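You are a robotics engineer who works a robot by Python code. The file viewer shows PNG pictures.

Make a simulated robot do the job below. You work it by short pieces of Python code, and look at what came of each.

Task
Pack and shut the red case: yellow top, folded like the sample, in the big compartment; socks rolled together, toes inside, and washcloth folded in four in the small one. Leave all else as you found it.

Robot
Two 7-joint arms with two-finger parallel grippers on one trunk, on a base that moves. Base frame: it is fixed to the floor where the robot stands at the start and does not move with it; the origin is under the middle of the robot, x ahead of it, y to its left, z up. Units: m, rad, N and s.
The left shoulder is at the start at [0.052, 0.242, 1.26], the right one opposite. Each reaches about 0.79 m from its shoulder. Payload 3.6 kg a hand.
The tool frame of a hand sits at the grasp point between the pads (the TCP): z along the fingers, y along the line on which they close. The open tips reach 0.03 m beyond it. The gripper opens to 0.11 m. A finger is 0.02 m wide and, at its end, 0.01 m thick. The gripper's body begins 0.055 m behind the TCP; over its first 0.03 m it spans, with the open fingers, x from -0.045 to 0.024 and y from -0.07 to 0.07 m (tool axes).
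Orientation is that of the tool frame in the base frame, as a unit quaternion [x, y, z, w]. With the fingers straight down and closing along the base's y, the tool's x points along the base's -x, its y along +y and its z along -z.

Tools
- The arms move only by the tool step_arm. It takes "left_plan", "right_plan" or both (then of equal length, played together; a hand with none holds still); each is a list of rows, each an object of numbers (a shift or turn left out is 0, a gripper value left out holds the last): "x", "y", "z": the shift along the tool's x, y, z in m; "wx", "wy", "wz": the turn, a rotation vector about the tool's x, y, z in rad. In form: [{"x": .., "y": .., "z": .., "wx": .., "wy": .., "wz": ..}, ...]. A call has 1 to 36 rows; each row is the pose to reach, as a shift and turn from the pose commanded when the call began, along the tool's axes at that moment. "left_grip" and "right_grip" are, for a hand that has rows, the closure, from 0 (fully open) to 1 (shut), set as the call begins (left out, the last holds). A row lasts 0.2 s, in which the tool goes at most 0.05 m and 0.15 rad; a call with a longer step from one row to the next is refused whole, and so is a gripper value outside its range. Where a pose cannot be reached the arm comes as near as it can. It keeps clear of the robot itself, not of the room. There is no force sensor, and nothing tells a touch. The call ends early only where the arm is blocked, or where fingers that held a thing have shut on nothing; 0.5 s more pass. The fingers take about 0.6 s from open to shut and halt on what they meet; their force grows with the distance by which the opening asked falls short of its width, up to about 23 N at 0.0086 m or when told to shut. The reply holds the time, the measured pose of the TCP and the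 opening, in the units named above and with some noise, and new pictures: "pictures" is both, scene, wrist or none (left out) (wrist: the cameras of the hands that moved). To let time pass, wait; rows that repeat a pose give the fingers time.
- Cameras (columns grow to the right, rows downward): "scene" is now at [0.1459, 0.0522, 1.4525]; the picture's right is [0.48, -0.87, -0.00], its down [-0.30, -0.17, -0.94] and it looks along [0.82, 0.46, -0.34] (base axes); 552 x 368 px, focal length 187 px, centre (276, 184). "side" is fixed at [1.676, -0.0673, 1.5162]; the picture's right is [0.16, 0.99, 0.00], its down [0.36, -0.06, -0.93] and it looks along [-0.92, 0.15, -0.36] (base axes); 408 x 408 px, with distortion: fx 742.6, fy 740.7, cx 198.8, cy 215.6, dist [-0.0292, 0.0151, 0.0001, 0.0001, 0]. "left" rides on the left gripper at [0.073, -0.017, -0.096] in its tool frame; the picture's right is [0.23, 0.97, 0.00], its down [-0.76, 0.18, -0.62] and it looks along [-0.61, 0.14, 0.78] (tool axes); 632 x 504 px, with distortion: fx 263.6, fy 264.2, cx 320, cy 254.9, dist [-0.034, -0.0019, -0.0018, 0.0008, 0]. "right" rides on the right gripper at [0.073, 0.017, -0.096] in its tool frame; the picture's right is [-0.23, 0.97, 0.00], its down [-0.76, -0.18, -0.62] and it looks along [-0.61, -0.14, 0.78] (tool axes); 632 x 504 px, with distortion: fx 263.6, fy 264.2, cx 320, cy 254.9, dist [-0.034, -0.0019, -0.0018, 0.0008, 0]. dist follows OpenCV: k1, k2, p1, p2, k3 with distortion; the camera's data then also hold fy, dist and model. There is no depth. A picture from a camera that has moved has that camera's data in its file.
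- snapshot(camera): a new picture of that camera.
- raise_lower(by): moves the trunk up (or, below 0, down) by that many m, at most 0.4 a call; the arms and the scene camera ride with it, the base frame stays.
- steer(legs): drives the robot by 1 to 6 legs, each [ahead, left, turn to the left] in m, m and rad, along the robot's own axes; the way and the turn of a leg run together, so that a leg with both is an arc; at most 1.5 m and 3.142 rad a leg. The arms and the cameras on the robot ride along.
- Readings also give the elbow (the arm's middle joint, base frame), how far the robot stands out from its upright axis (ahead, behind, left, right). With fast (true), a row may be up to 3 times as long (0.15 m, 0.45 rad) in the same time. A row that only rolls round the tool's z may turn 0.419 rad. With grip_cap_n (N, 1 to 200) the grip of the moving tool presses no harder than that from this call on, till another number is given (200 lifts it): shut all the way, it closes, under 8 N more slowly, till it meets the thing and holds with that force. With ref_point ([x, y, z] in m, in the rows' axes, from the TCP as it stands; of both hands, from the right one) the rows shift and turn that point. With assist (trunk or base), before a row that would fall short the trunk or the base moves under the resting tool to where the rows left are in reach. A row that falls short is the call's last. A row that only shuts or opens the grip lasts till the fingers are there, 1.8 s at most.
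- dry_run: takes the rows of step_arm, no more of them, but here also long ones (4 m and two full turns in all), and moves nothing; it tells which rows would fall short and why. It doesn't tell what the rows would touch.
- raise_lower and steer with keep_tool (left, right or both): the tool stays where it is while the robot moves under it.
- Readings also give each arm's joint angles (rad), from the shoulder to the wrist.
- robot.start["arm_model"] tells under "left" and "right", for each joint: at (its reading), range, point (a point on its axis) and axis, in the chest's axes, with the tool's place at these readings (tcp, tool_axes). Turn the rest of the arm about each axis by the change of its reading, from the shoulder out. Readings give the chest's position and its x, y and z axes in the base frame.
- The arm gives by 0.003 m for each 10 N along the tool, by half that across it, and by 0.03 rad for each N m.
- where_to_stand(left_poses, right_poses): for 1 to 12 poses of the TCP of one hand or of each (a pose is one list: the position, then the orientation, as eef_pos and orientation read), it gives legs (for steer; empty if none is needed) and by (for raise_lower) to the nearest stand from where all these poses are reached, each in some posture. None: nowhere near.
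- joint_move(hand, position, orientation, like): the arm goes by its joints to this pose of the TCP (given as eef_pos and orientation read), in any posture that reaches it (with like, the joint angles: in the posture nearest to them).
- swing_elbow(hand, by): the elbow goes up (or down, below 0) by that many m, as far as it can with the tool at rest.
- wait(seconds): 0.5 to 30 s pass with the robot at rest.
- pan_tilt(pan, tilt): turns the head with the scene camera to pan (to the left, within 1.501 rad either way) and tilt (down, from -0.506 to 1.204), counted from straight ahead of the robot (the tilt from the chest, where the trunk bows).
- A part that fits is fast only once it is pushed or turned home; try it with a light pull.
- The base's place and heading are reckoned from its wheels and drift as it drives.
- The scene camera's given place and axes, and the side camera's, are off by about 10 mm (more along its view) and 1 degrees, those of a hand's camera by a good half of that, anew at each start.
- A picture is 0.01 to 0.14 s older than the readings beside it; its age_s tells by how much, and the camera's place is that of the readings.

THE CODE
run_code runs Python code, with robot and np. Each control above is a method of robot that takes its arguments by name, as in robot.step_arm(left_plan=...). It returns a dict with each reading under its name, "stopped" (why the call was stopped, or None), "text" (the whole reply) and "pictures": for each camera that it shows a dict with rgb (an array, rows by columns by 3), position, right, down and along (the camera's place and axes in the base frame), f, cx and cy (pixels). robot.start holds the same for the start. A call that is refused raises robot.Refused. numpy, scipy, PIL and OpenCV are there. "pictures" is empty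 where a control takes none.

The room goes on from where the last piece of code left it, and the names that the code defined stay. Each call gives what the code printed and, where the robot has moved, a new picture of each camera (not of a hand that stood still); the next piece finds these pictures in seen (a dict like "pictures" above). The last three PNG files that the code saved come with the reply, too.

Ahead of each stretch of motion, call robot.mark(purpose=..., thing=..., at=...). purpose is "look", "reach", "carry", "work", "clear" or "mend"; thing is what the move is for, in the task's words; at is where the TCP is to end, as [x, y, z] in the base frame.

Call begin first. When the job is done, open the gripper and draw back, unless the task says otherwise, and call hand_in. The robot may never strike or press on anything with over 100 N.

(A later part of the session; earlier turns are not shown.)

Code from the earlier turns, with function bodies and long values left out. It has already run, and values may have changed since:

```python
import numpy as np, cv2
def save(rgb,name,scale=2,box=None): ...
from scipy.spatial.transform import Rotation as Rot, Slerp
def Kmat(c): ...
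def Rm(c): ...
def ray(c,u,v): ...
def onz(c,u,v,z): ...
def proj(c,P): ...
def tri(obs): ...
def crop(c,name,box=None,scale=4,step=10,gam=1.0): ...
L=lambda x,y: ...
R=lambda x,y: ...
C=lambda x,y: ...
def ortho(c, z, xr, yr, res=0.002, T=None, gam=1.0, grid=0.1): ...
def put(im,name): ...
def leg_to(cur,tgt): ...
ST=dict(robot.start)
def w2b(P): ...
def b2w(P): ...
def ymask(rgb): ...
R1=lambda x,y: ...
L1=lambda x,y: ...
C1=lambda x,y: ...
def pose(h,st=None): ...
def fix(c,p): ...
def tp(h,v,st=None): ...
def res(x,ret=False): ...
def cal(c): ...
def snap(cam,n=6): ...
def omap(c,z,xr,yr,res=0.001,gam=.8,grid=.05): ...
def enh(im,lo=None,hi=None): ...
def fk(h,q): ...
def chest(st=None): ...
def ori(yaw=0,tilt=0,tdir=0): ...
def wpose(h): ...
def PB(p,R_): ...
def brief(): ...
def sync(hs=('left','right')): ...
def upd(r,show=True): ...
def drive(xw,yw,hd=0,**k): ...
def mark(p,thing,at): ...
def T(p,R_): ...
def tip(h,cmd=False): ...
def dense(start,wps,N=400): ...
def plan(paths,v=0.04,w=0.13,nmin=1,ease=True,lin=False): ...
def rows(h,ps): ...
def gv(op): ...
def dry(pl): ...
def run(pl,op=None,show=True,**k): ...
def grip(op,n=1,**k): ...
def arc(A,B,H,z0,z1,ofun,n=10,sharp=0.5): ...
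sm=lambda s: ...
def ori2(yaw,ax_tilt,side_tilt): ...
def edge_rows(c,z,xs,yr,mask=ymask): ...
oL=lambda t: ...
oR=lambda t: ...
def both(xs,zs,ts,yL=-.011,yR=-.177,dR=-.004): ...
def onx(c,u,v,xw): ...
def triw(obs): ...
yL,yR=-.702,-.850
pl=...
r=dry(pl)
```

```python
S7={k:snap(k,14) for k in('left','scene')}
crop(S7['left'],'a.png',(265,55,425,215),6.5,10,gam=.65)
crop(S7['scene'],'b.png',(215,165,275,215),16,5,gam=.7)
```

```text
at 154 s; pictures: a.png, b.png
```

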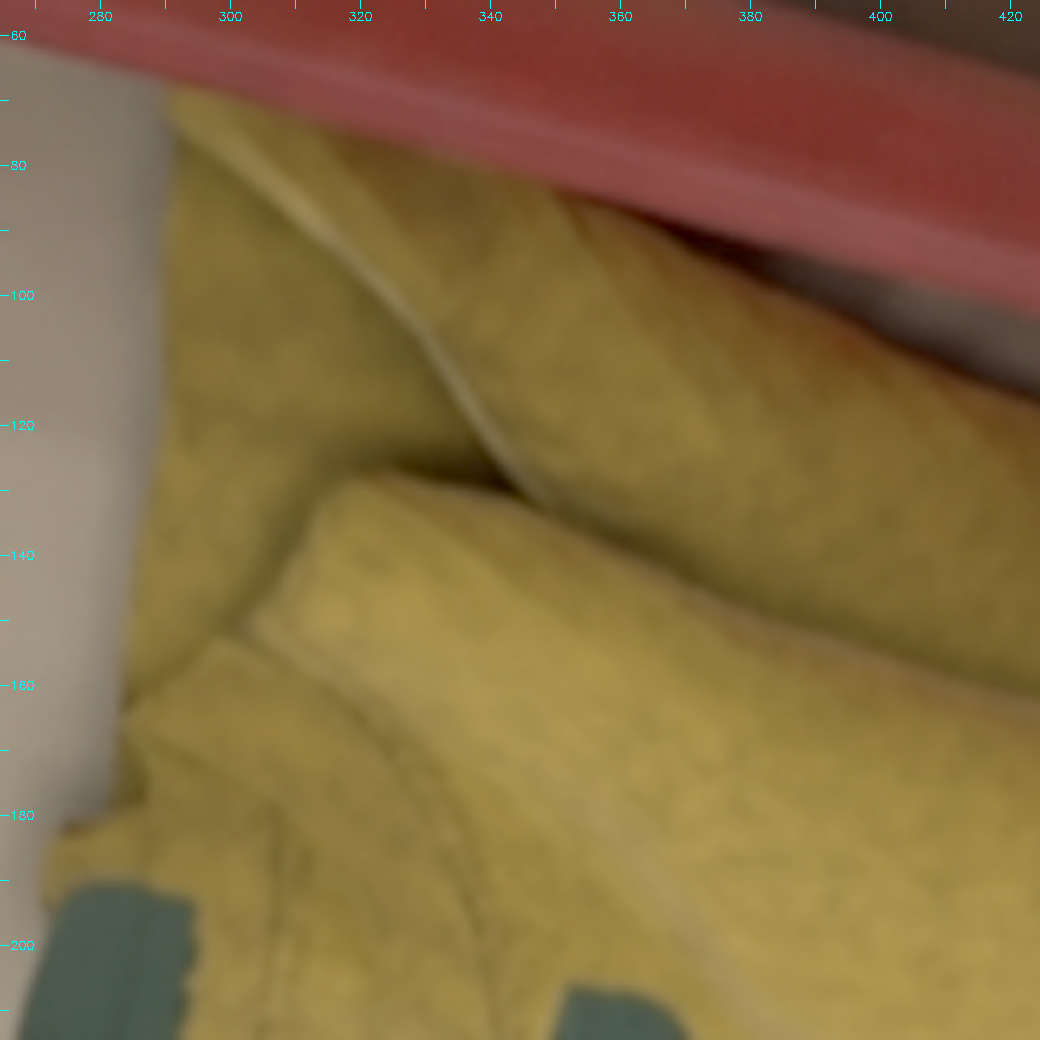

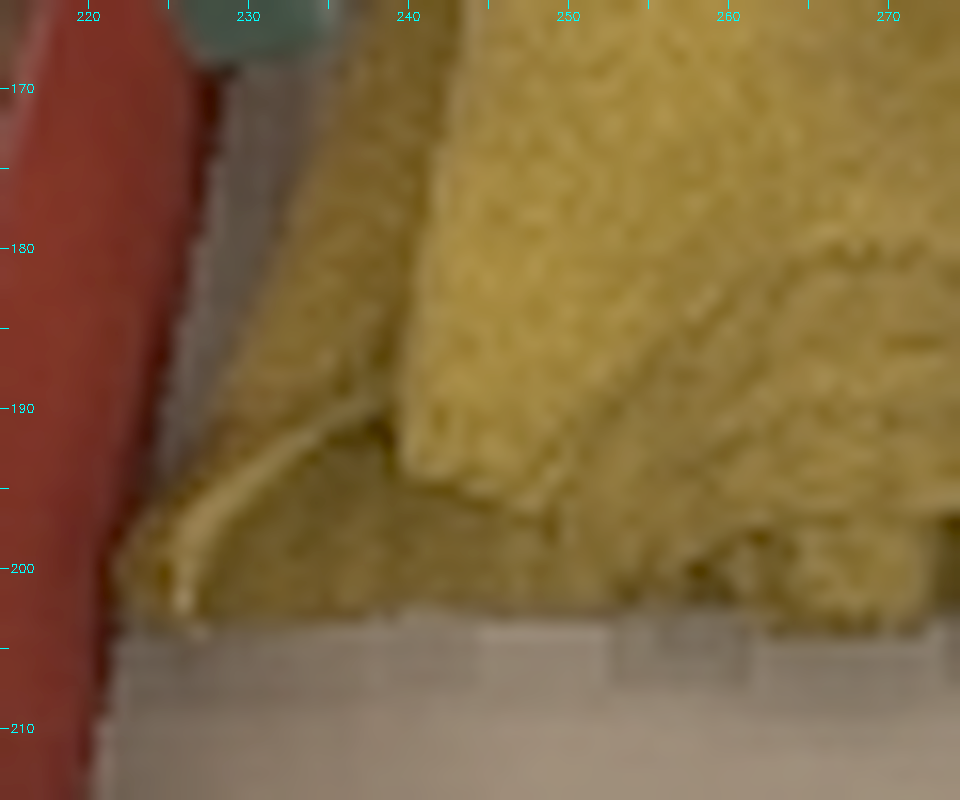

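```python
l=lambda x,y:(S7['left'],265+x/6.5-.5,55+y/6.5-.5)
c=lambda x,y:(S7['scene'],215+x/16-.5,165+y/16-.5)
print('edge front',triw([l(185,125),c(185,612)]))
print('top corner',triw([l(345,482),c(408,468)]))
print('collar tip',triw([l(122,715),c(600,600)]))
print('cuff',triw([l(45,850),c(770,628)]))
# edge curve: for each left point find the best scene point on the curve
cv=np.array([(185,612),(185,560),(205,520),(245,478),(300,435),(350,410),(385,402)],float)
tt=np.linspace(0,6,120); cvs=np.stack([np.interp(tt,range(7),cv[:,i]) for i in(0,1)],-1)
for p in[(250,170),(330,235),(420,335),(480,425),(545,500)]:
    best=min(((np.abs(np.concatenate(triw([l(*p),c(*q)])[1])).sum(),tuple(q)) for q in cvs))
    print(p,np.round(best[1]),best[0],triw([l(*p),c(*best[1])])[0])
```

```text
edge front (array([ 0.5528, -0.6511,  0.8073]), [array([0.1, 0.3]), array([-0.1,  0. ])])
top corner (array([ 0.5798, -0.6858,  0.8111]), [array([0.6, 1.3]), array([-0.3,  0.3])])
collar tip (array([ 0.5536, -0.7232,  0.8106]), [array([-0.8, -1.7]), array([ 0.4, -0.4])])
cuff (array([ 0.5458, -0.7507,  0.8102]), [array([0.3, 0.5]), array([-0.2,  0.2])])
(250, 170) [190. 550.] 0.0 [ 0.5612 -0.6521  0.8139]
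(330, 235) [224. 500.] 0.0 [ 0.5715 -0.6564  0.8144]
(420, 335) [285. 447.] 0.0 [ 0.5843 -0.6649  0.813 ]
(480, 425) [347. 411.] 0.1 [ 0.5944 -0.6742  0.8105]
(545, 500) [385. 402.] 6.0 [ 0.604  -0.6811  0.8046]
at 154 s; pictures: none, as the robot has not moved
```

```python
gR=np.array([.632,-.699])
pl=plan({'left':[T([.56,-.60,.94],ori(-80,6,-90)),T([.53,-.53,.94],ori(-60,6,-90)),T([.53,-.52,.93],ori(-55,6,-90))],
         'right':[T([.60,-.86,.96],ori(-130,9,90)),T([.628,-.72,.90],ori(-172,5,90)),T([*gR,.852],ori(-180,3,90))]},v=.035)
r=dry(pl)
if 'every row' in r['text']:
    mark('mend','yellow top left flap',[*gR,.88])
    run(pl,{'right':.04})
    S={k:snap(k,6) for k in('left','right','scene')}
    put(omap(S['right'],.825,(0.52,.80),(-0.86,-0.6),0.0003,gam=.7,grid=.02),'b.png')
```

```text
DRY 14 every row is in reach
l [ 0.5293 -0.5168  0.96  ] z[ 0.   -0.11 -0.99] y[ 0.82  0.57 -0.06] op 0.0275 q[ 1.86  1.02 -1.46  1.94  2.36 -1.97  0.64]
r [ 0.6315 -0.7008  0.8818] z[-0.    0.05 -1.  ] y[ 0.   -1.   -0.05] op 0.0399 q[ 1.98 -0.26 -2.12  0.77 -1.41  1.5   0.44]
t 157.7 base [ 0.0391 -0.7637] hd -0.025 chest [ 0.1228 -0.7675  1.1022] bow -0.234 stopped None
left tip [ 0.5293 -0.5201  0.9302] err mm [-0.7  0.   0.2] rot 0.004
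right tip [ 0.6314 -0.6992  0.8518] err mm [-0.5 -0.2 -0.2] rot 0.004
at 158 s; pictures: scene, right, left, side, b.png
```

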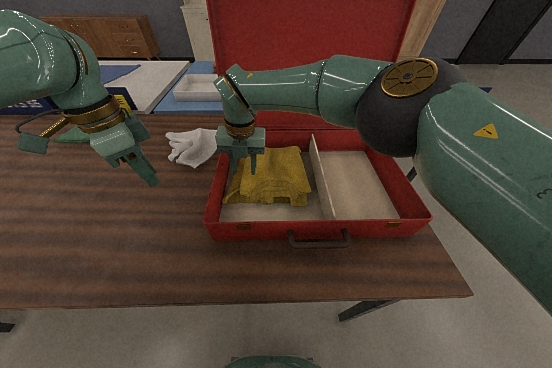

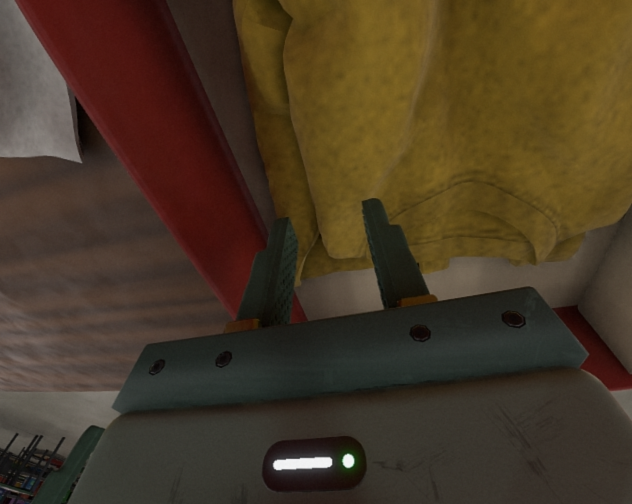

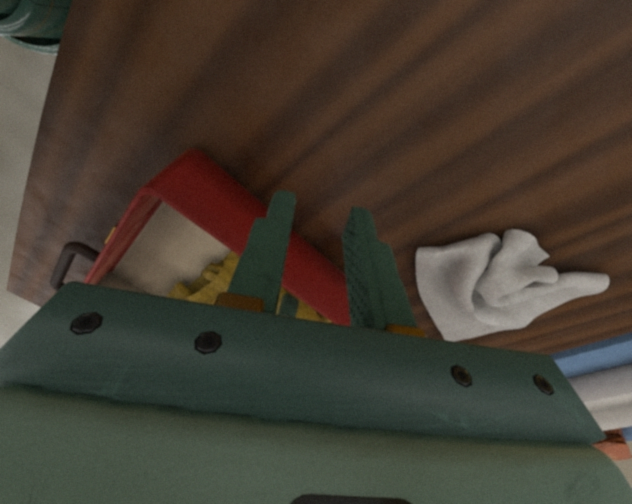

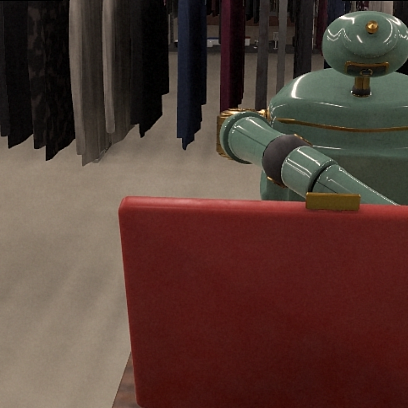

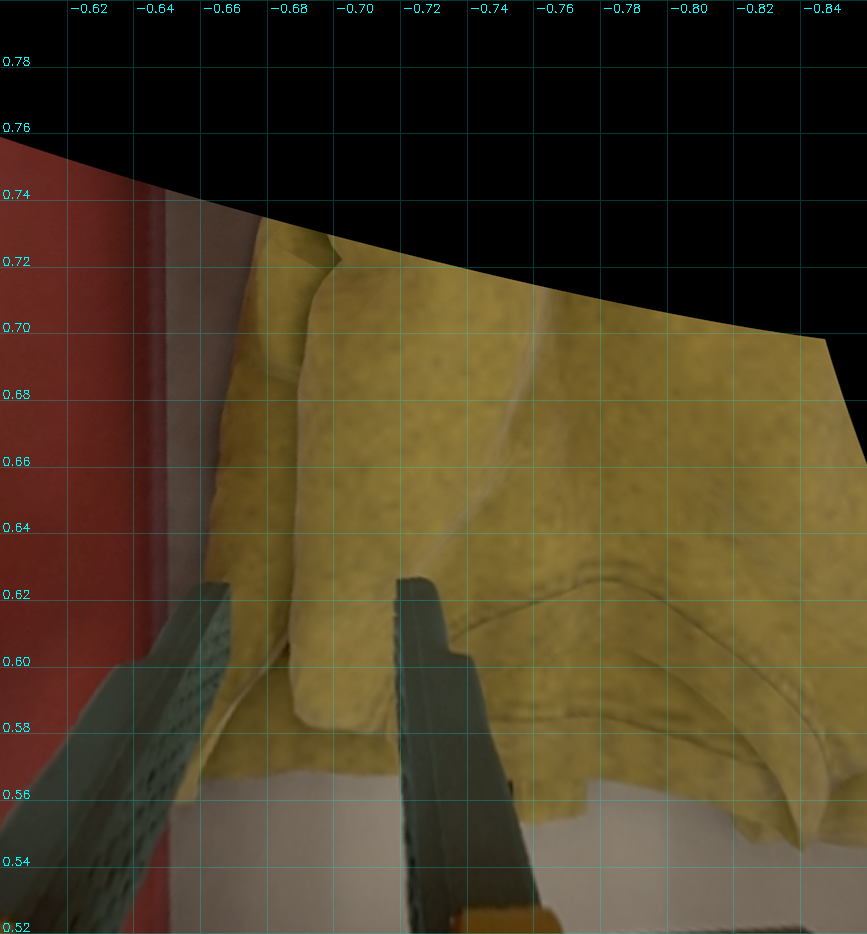

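```python
gR=np.array([.630,-.704])
run(plan({'right':[T([*gR,.835],ori(-180,3,90)),T([*gR,.817],ori(-180,3,90))]},v=.014))
S={k:snap(k,3) for k in('right',)}
crop(S['right'],'a.png',(220,60,460,330),3.4,gam=.65)
```

```text
l [ 0.5292 -0.5169  0.9601] z[ 0.   -0.11 -0.99] y[ 0.82  0.57 -0.06] op 0.0275 q[ 1.86  1.02 -1.46  1.95  2.36 -1.97  0.64]
r [ 0.6297 -0.7058  0.8474] z[-0.    0.05 -1.  ] y[ 0.   -1.   -0.05] op 0.0399 q[ 1.92 -0.24 -2.14  0.78 -1.43  1.43  0.47]
t 158.8 base [ 0.0392 -0.7637] hd -0.025 chest [ 0.1227 -0.7675  1.1022] bow -0.234 stopped None
right tip [ 0.6297 -0.7043  0.8174] err mm [-0.3 -0.3  0.4] rot 0.001
at 160 s; pictures: scene, right, side, a.png
```

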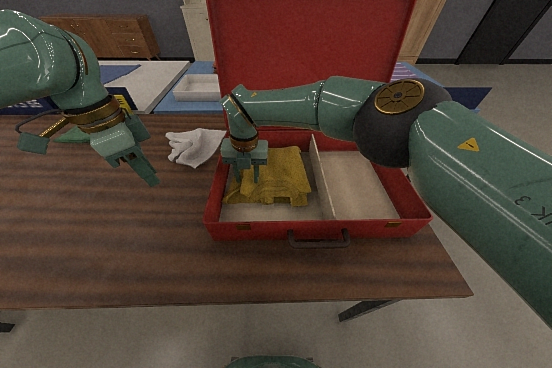

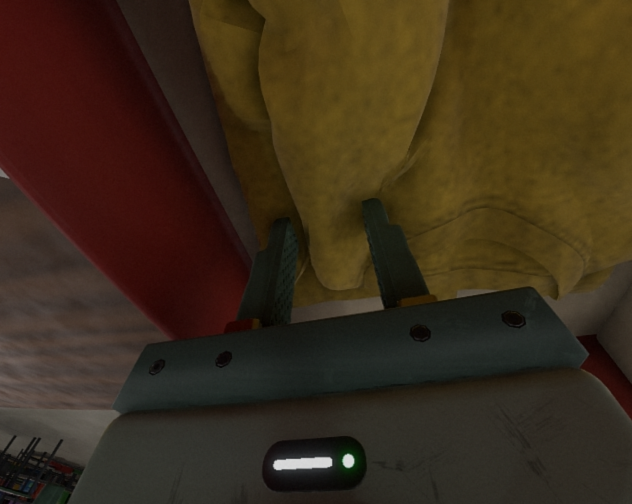

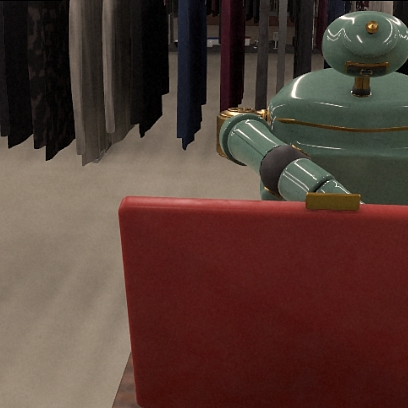

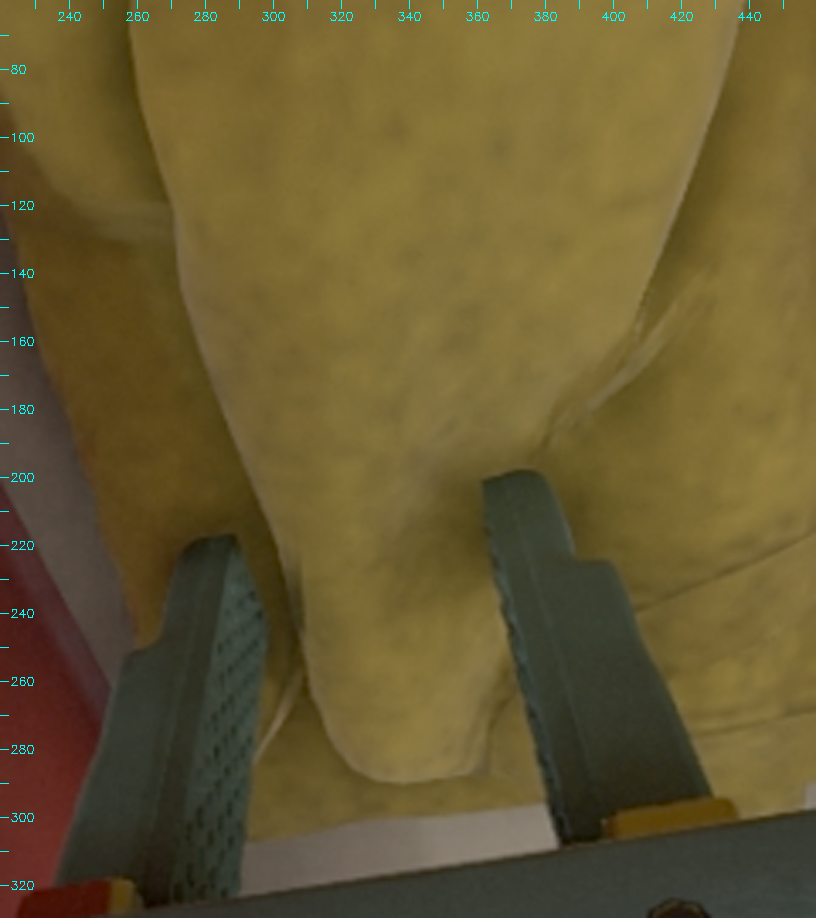

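```python
run(plan({'right':[T([*gR,.8145],ori(-180,3,90))]}),show=False)
grip({'right':0},2)
if ST['right_opening']>0.002:
    pl=plan({'right':[T([.634,-.712,.845],ori(-180,8,90)),T([.648,-.755,.885],ori(-180,22,90))]},v=.02)
    r=dry(pl)
    if 'every row' in r['text']:
        mark('mend','yellow top left flap',[.648,-.765,.91])
        run(pl)
S={k:snap(k,6) for k in('right','scene')}
crop(S['scene'],'a.png',(200,120,330,230),8,gam=.7)
```

```text
l [ 0.529  -0.517   0.9603] z[ 0.   -0.11 -0.99] y[ 0.82  0.57 -0.06] op 0.0275 q[ 1.86  1.02 -1.46  1.94  2.36 -1.97  0.64]
r [ 0.6297 -0.7063  0.8463] z[-0.    0.05 -1.  ] y[ 0.   -1.   -0.05] op 0.0063 q[ 1.92 -0.24 -2.14  0.78 -1.43  1.43  0.47]
t 166.3 base [ 0.0392 -0.7637] hd -0.025 chest [ 0.1225 -0.7677  1.1022] bow -0.234 stopped None
right tip [ 0.6297 -0.7048  0.8163] err mm [-0.3 -0.8  1.8] rot 0.001
DRY 6 every row is in reach
l [ 0.5293 -0.5168  0.96  ] z[ 0.   -0.11 -0.99] y[ 0.82  0.57 -0.06] op 0.0275 q[ 1.86  1.02 -1.46  1.95  2.36 -1.97  0.64]
r [ 0.6481 -0.7662  0.9128] z[ 0.    0.37 -0.93] y[ 0.   -0.93 -0.37] op 0.0053 q[ 1.99  0.16 -1.94  1.13 -1.33  1.25  0.44]
t 168.3 base [ 0.0391 -0.7637] hd -0.025 chest [ 0.1229 -0.7675  1.1022] bow -0.234 stopped None
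right tip [ 0.6482 -0.7551  0.8849] err mm [ 0.1  0.  -0. ] rot 0.006
at 168 s; pictures: scene, right, side, a.png
```

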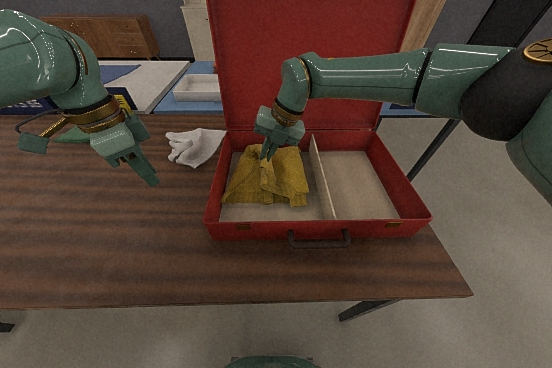

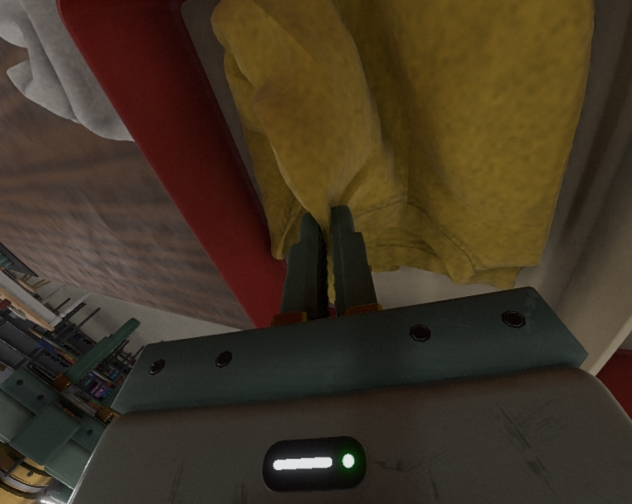

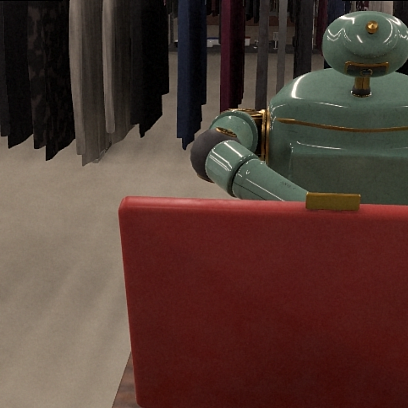

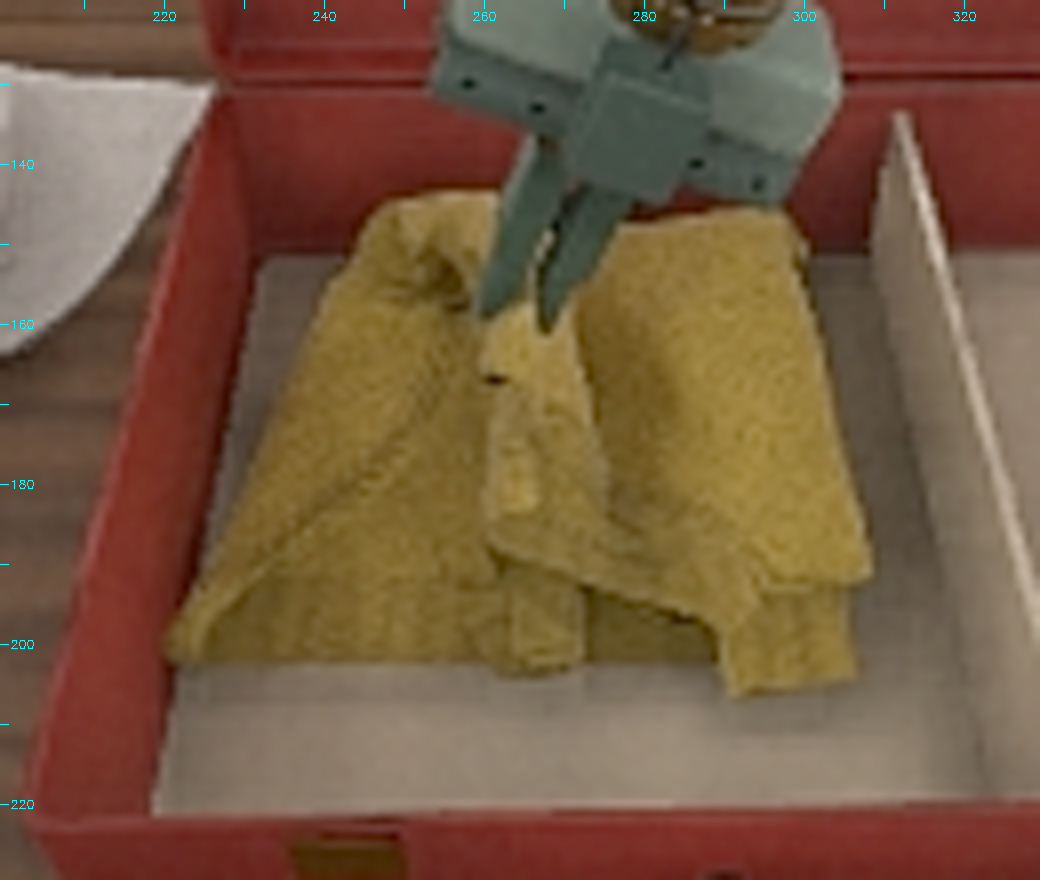

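```python
gL=np.array([.565,-.654])
oc=lambda t,s=3:Rot.from_rotvec([0,-np.radians(t),0])*ori(-90,s,90)
pl=plan({'left':[T([.555,-.62,.915],oc(0,0)),T([*gL,.885],oc(2)),T([*gL,.835],oc(2))]},v=.03)
r=dry(pl)
if 'every row' in r['text']:
    mark('mend','yellow top left flap',[*gL,.865])
    run(pl,{'left':.034})
    S={k:snap(k,6) for k in('left','right','scene')}
    crop(S['scene'],'a.png',(200,120,330,230),8,gam=.7)
    crop(S['left'],'b.png',(200,120,440,330),4,gam=.6)
```

```text
DRY 10 every row is in reach
l [ 0.5638 -0.6555  0.8643] z[ 0.03  0.05 -1.  ] y[1.   0.   0.03] op 0.0336 q[ 1.65  0.51 -1.5   1.72  2.04 -1.98  0.31]
r [ 0.6475 -0.7673  0.913 ] z[ 0.    0.38 -0.93] y[ 0.   -0.93 -0.38] op 0.0053 q[ 1.99  0.16 -1.94  1.13 -1.33  1.25  0.44]
t 170.7 base [ 0.0392 -0.7637] hd -0.025 chest [ 0.123  -0.7677  1.1022] bow -0.234 stopped None
left tip [ 0.5648 -0.654   0.8344] err mm [-0.1  0.1 -0.6] rot 0.004
at 173 s; pictures: scene, left, side, a.png, b.png
```

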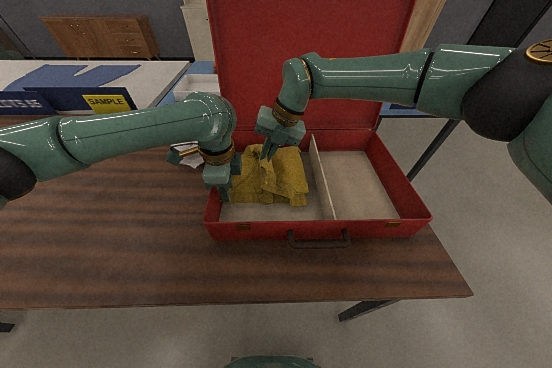

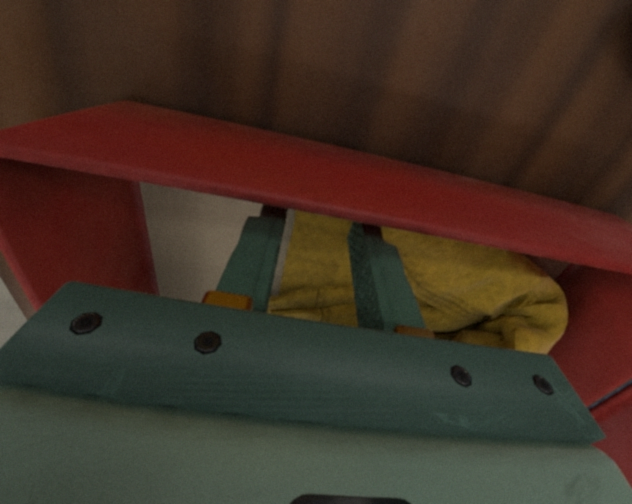

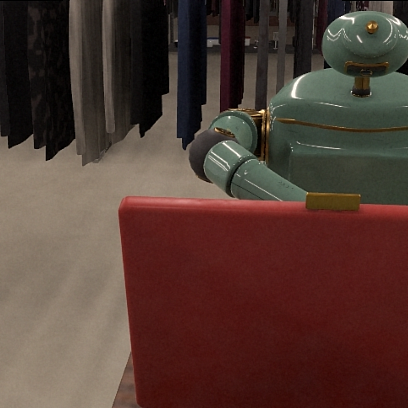

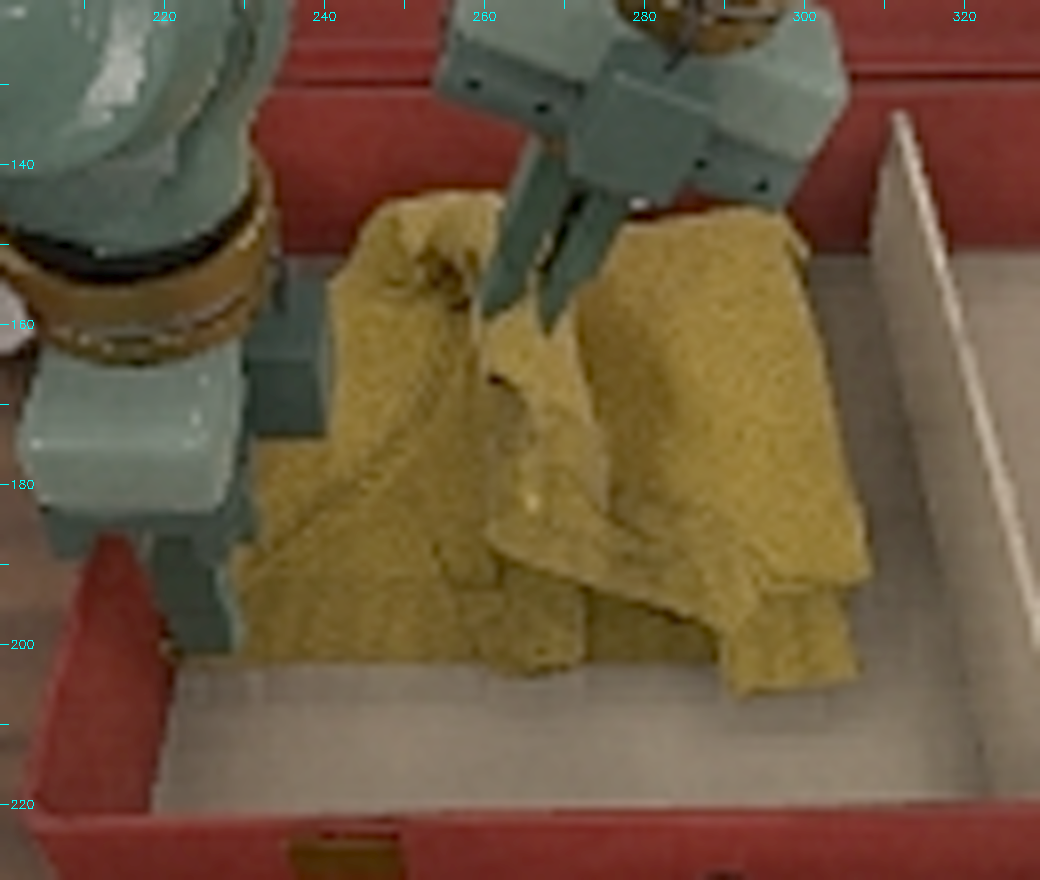

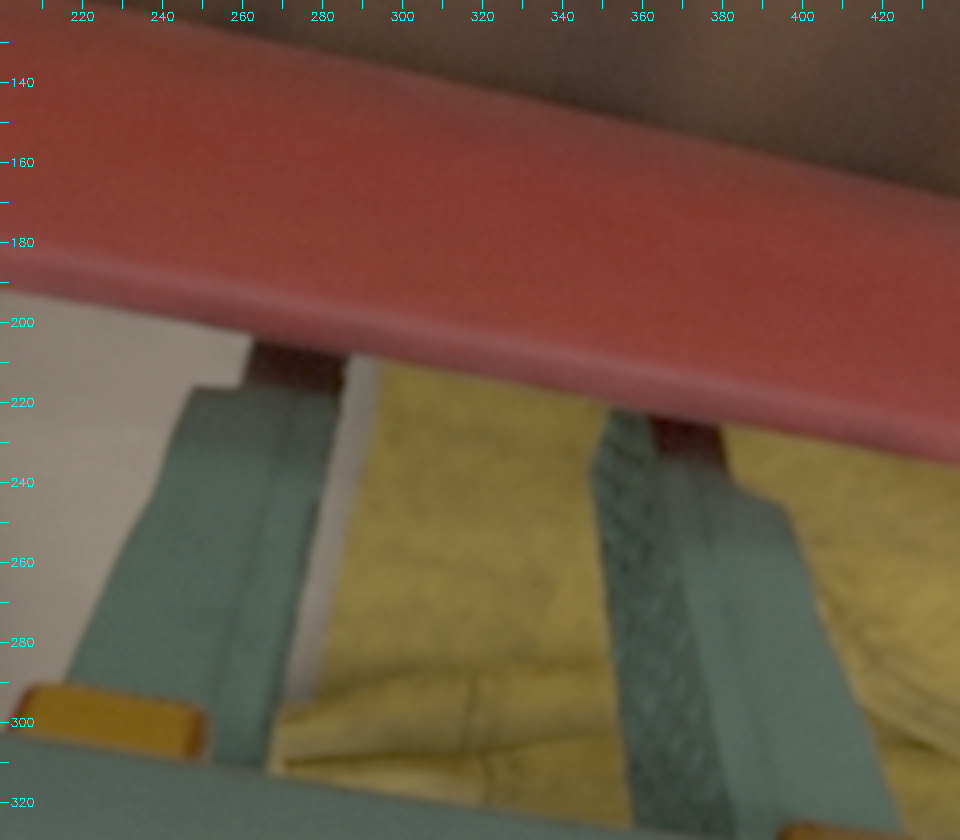

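```python
gL=np.array([.564,-.652])
run(plan({'left':[T([*gL,.815],oc(2)),T([*gL,.803],oc(2))]},v=.012))
grip({'left':0},2)
S={k:snap(k,4) for k in('right','scene')}
crop(S['scene'],'a.png',(200,120,330,230),8,gam=.7)
```

```text
l [ 0.5624 -0.6534  0.8359] z[ 0.04  0.05 -1.  ] y[1.   0.   0.04] op 0.0336 q[ 1.57  0.52 -1.48  1.72  1.94 -1.95  0.28]
r [ 0.6471 -0.7672  0.913 ] z[ 0.    0.38 -0.93] y[ 0.   -0.93 -0.38] op 0.0053 q[ 1.99  0.16 -1.94  1.13 -1.33  1.24  0.44]
t 174.6 base [ 0.0391 -0.7637] hd -0.025 chest [ 0.1222 -0.7674  1.1028] bow -0.233 stopped None
left tip [ 0.5635 -0.6519  0.806 ] err mm [-0.6  0.1  3. ] rot 0.006
l [ 0.5628 -0.6536  0.8363] z[ 0.04  0.05 -1.  ] y[1.   0.   0.04] op 0.0032 q[ 1.57  0.52 -1.48  1.72  1.94 -1.95  0.28]
r [ 0.6472 -0.7673  0.9129] z[ 0.    0.38 -0.93] y[ 0.   -0.93 -0.38] op 0.0053 q[ 1.99  0.16 -1.94  1.13 -1.33  1.24  0.44]
t 175.3 base [ 0.0392 -0.7637] hd -0.025 chest [ 0.1224 -0.7675  1.1027] bow -0.234 stopped None
left tip [ 0.5641 -0.6521  0.8064] err mm [-0.1 -0.   3.4] rot 0.010
at 175 s; pictures: scene, left, side, a.png
```

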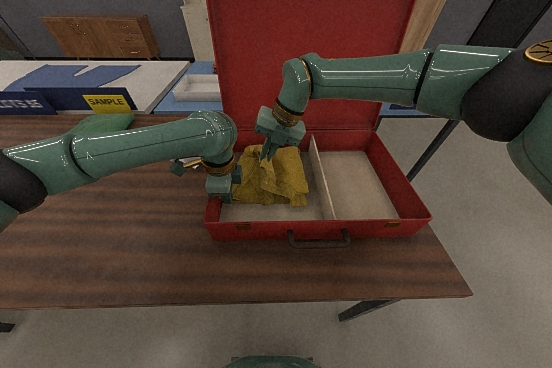

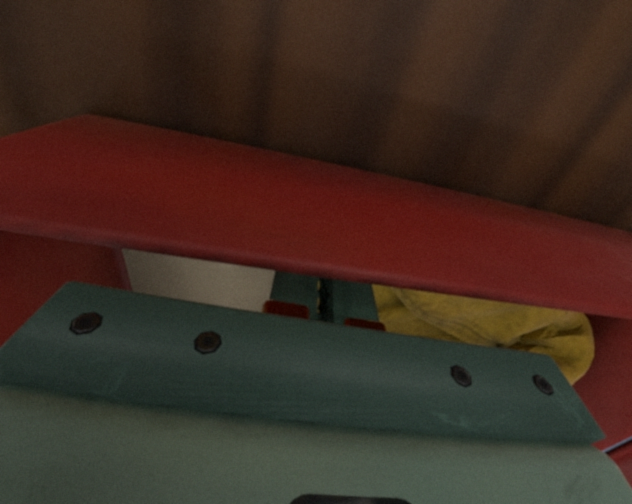

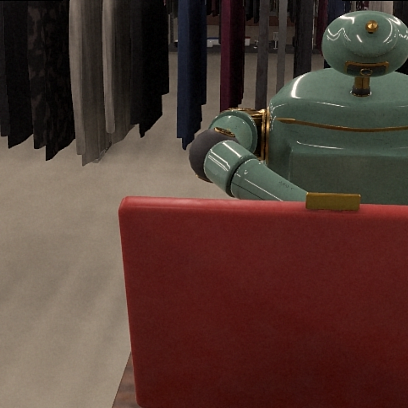

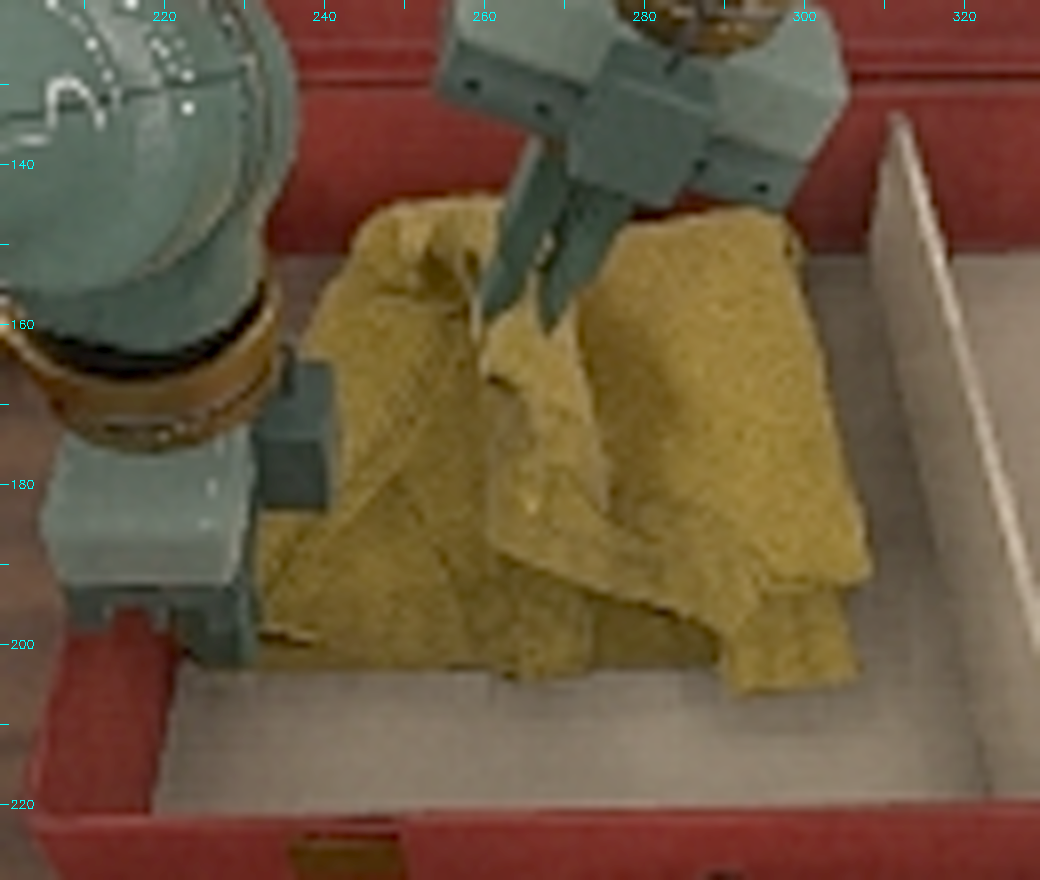

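```python
tL=np.array([.570,-.724])
pl=plan({'left':arc(gL,tL,.026,.806,.819,lambda s:oc(2+10*s,3+5*s),8,.5)},v=.016)
r=dry(pl)
if 'every row' in r['text']:
    mark('mend','yellow top left flap',[*tL,.85])
    run(pl)
    S={k:snap(k,6) for k in('left','right','scene')}
    crop(S['scene'],'a.png',(200,120,330,230),8,gam=.7)
    crop(S['left'],'b.png',(200,100,600,360),3,gam=.6)
```

```text
DRY 8 every row is in reach
l [ 0.5637 -0.7287  0.8483] z[ 0.2   0.13 -0.97] y[0.98 0.   0.21] op 0.0032 q[ 1.65  0.28 -1.59  1.67  1.85 -2.    0.52]
r [ 0.6483 -0.7671  0.9126] z[ 0.    0.38 -0.93] y[ 0.   -0.93 -0.38] op 0.0053 q[ 1.99  0.16 -1.94  1.13 -1.33  1.25  0.43]
t 177.3 base [ 0.0392 -0.7637] hd -0.025 chest [ 0.1228 -0.7675  1.1024] bow -0.234 stopped None
left tip [ 0.5699 -0.7247  0.8192] err mm [-0.1 -0.6  0.2] rot 0.006
at 177 s; pictures: scene, left, side, a.png, b.png
```

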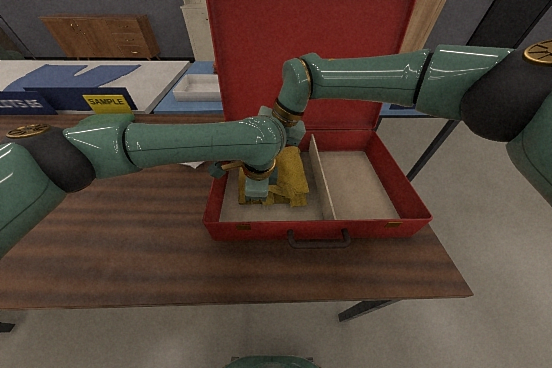

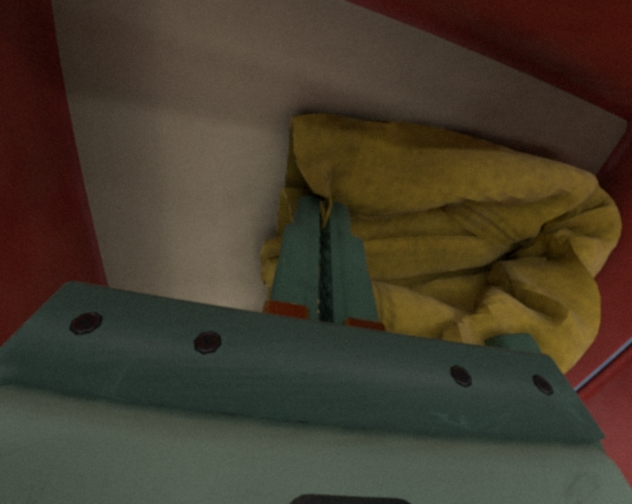

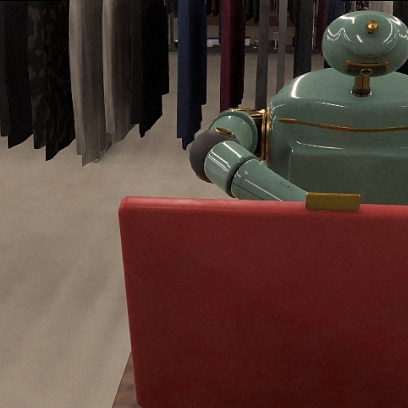

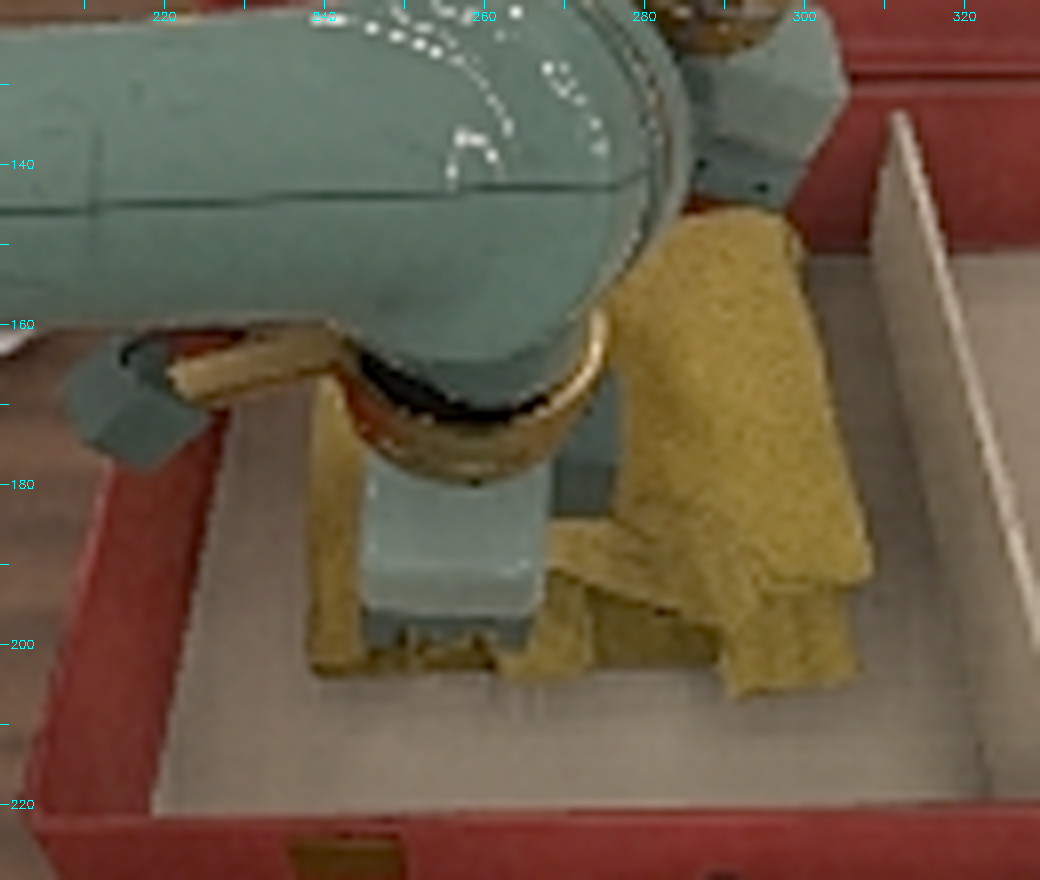

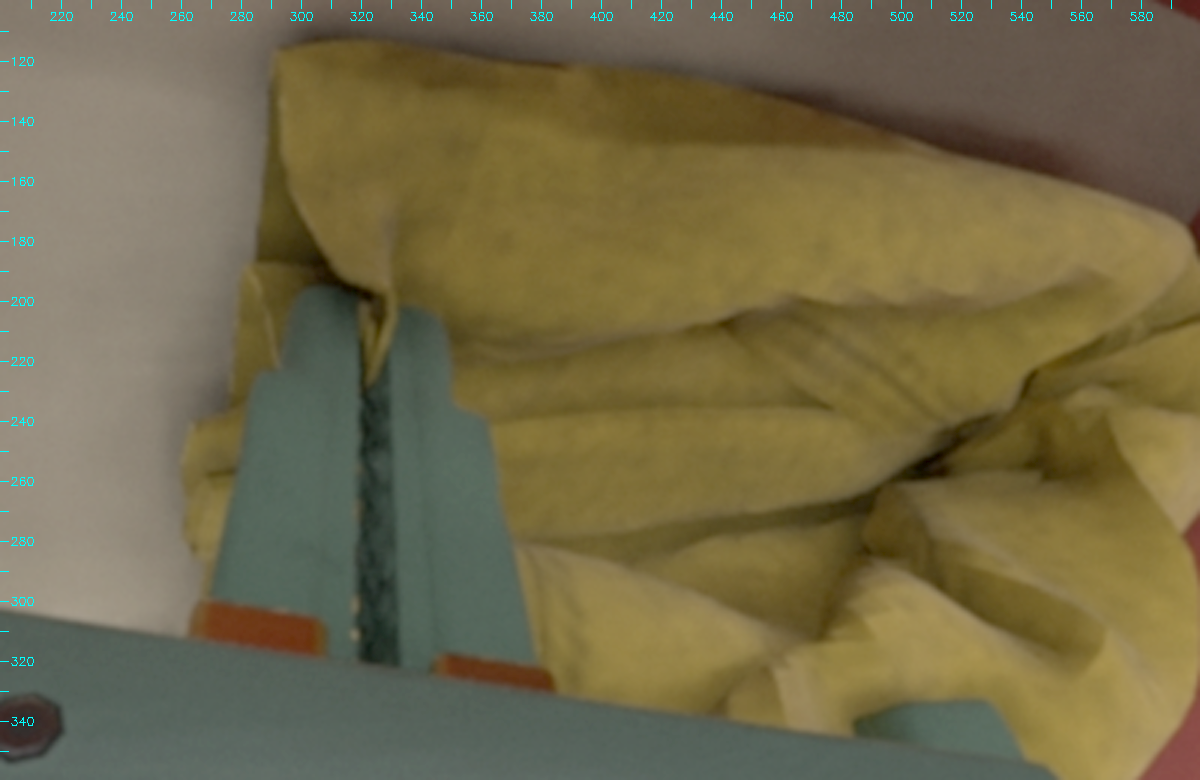

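```python
mark('clear','yellow top left flap',[.50,-.55,1.0])
grip({'left':.016},1,show=False)
pl=plan({'left':[T([.562,-.724,.845],oc(12,6)),T([.55,-.69,.92],oc(10,0)),T([.50,-.54,.98],ori(-80))]},v=.04)
run(pl,show=False)
mark('mend','yellow top',[.625,-.70,.855])
pl=plan({'right':[T([.632,-.722,.865],ori(-180,12,90)),T([.622,-.698,.838],ori(-180,3,90)),T([.621,-.696,.826],ori(-180,0,90))]},v=.02)
r=dry(pl)
if 'every row' in r['text']:
    run(pl)
    S={k:snap(k,6) for k in('right','scene')}
    crop(S['scene'],'a.png',(200,120,330,230),8,gam=.7)
```

```text
DRY 6 every row is in reach
l [ 0.4989 -0.5405  1.0106] z[-0.  0. -1.] y[ 0.98  0.18 -0.  ] op 0.0162 q[ 2.03  0.94 -1.49  2.03  2.56 -2.17  0.5 ]
r [ 0.6208 -0.6962  0.8568] z[-0.  0. -1.] y[ 0. -1. -0.] op 0.0053 q[ 1.94 -0.3  -2.15  0.76 -1.44  1.49  0.48]
t 186.3 base [ 0.0392 -0.7637] hd -0.025 chest [ 0.1226 -0.7674  1.1025] bow -0.234 stopped None
right tip [ 0.6208 -0.6961  0.8268] err mm [-0.2 -0.2  0.8] rot 0.003
at 189 s; pictures: scene, right, left, side, a.png
```

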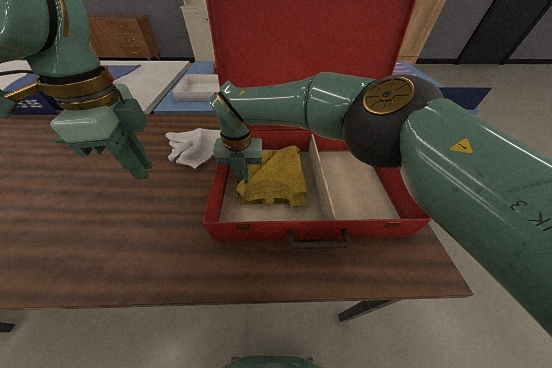

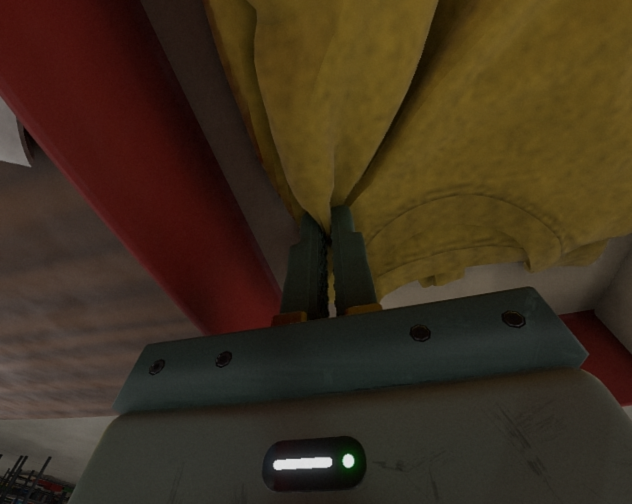

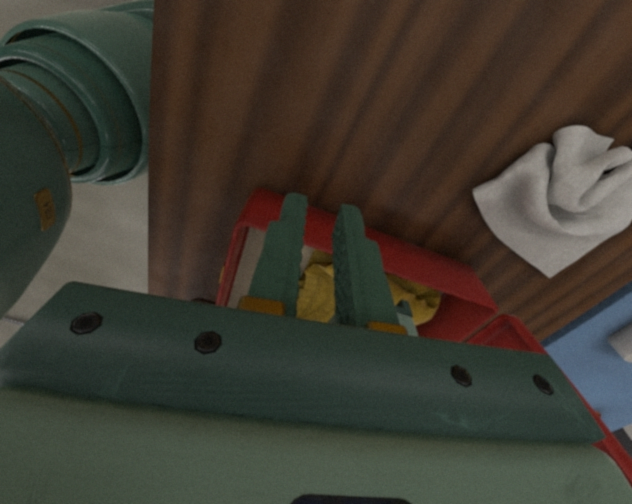

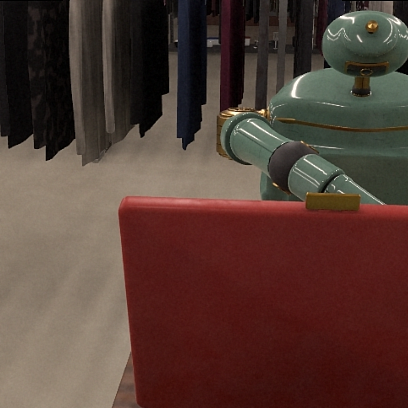

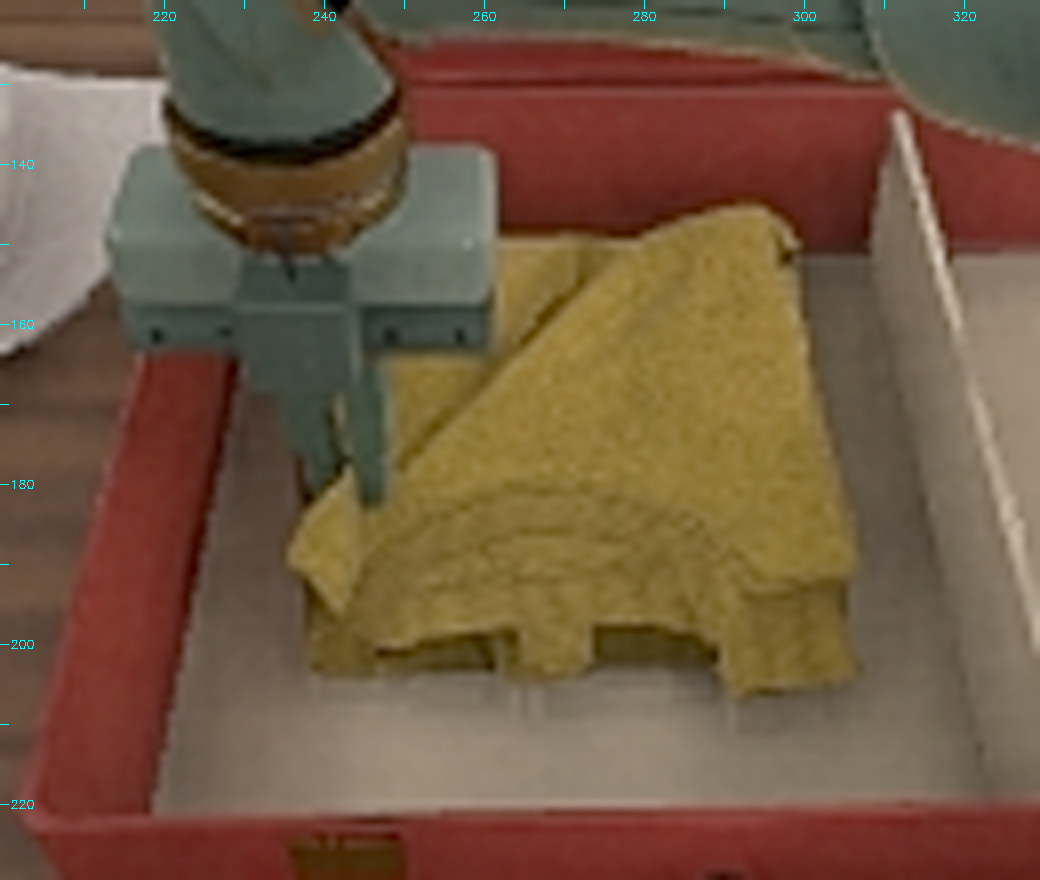

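```python
mark('clear','yellow top',[.52,-.93,1.03])
run(plan({'right':[T([.625,-.703,.826],ori(-180))]}),show=False)
grip({'right':.03},1,show=False)
pl=plan({'right':[T([.625,-.703,.87],ori(-178)),T([.60,-.78,.95],ori(-140)),T([.52,-.93,1.0],ori(-85))]},v=.04)
run(pl)
S8={k:snap(k,10) for k in('right','scene')}
crop(S8['scene'],'a.png',(200,120,330,230),8,gam=.7)
put(omap(S8['scene'],.815,(0.45,.85),(-0.93,-0.6),0.0005,gam=.7,grid=.02),'b.png')
```

```text
l [ 0.499  -0.5403  1.0103] z[-0.  0. -1.] y[ 0.98  0.18 -0.  ] op 0.0162 q[ 2.03  0.94 -1.49  2.03  2.56 -2.17  0.5 ]
r [ 0.5199 -0.9306  1.0294] z[-0.    0.01 -1.  ] y[ 1.    0.09 -0.  ] op 0.0302 q[ 2.48  0.59 -2.05  1.84 -1.54  1.65 -1.11]
t 194.8 base [ 0.0392 -0.7637] hd -0.025 chest [ 0.1228 -0.7673  1.1023] bow -0.234 stopped None
right tip [ 0.5199 -0.9304  0.9994] err mm [-0.1 -0.6 -0.6] rot 0.006
at 195 s; pictures: scene, right, side, a.png, b.png
```

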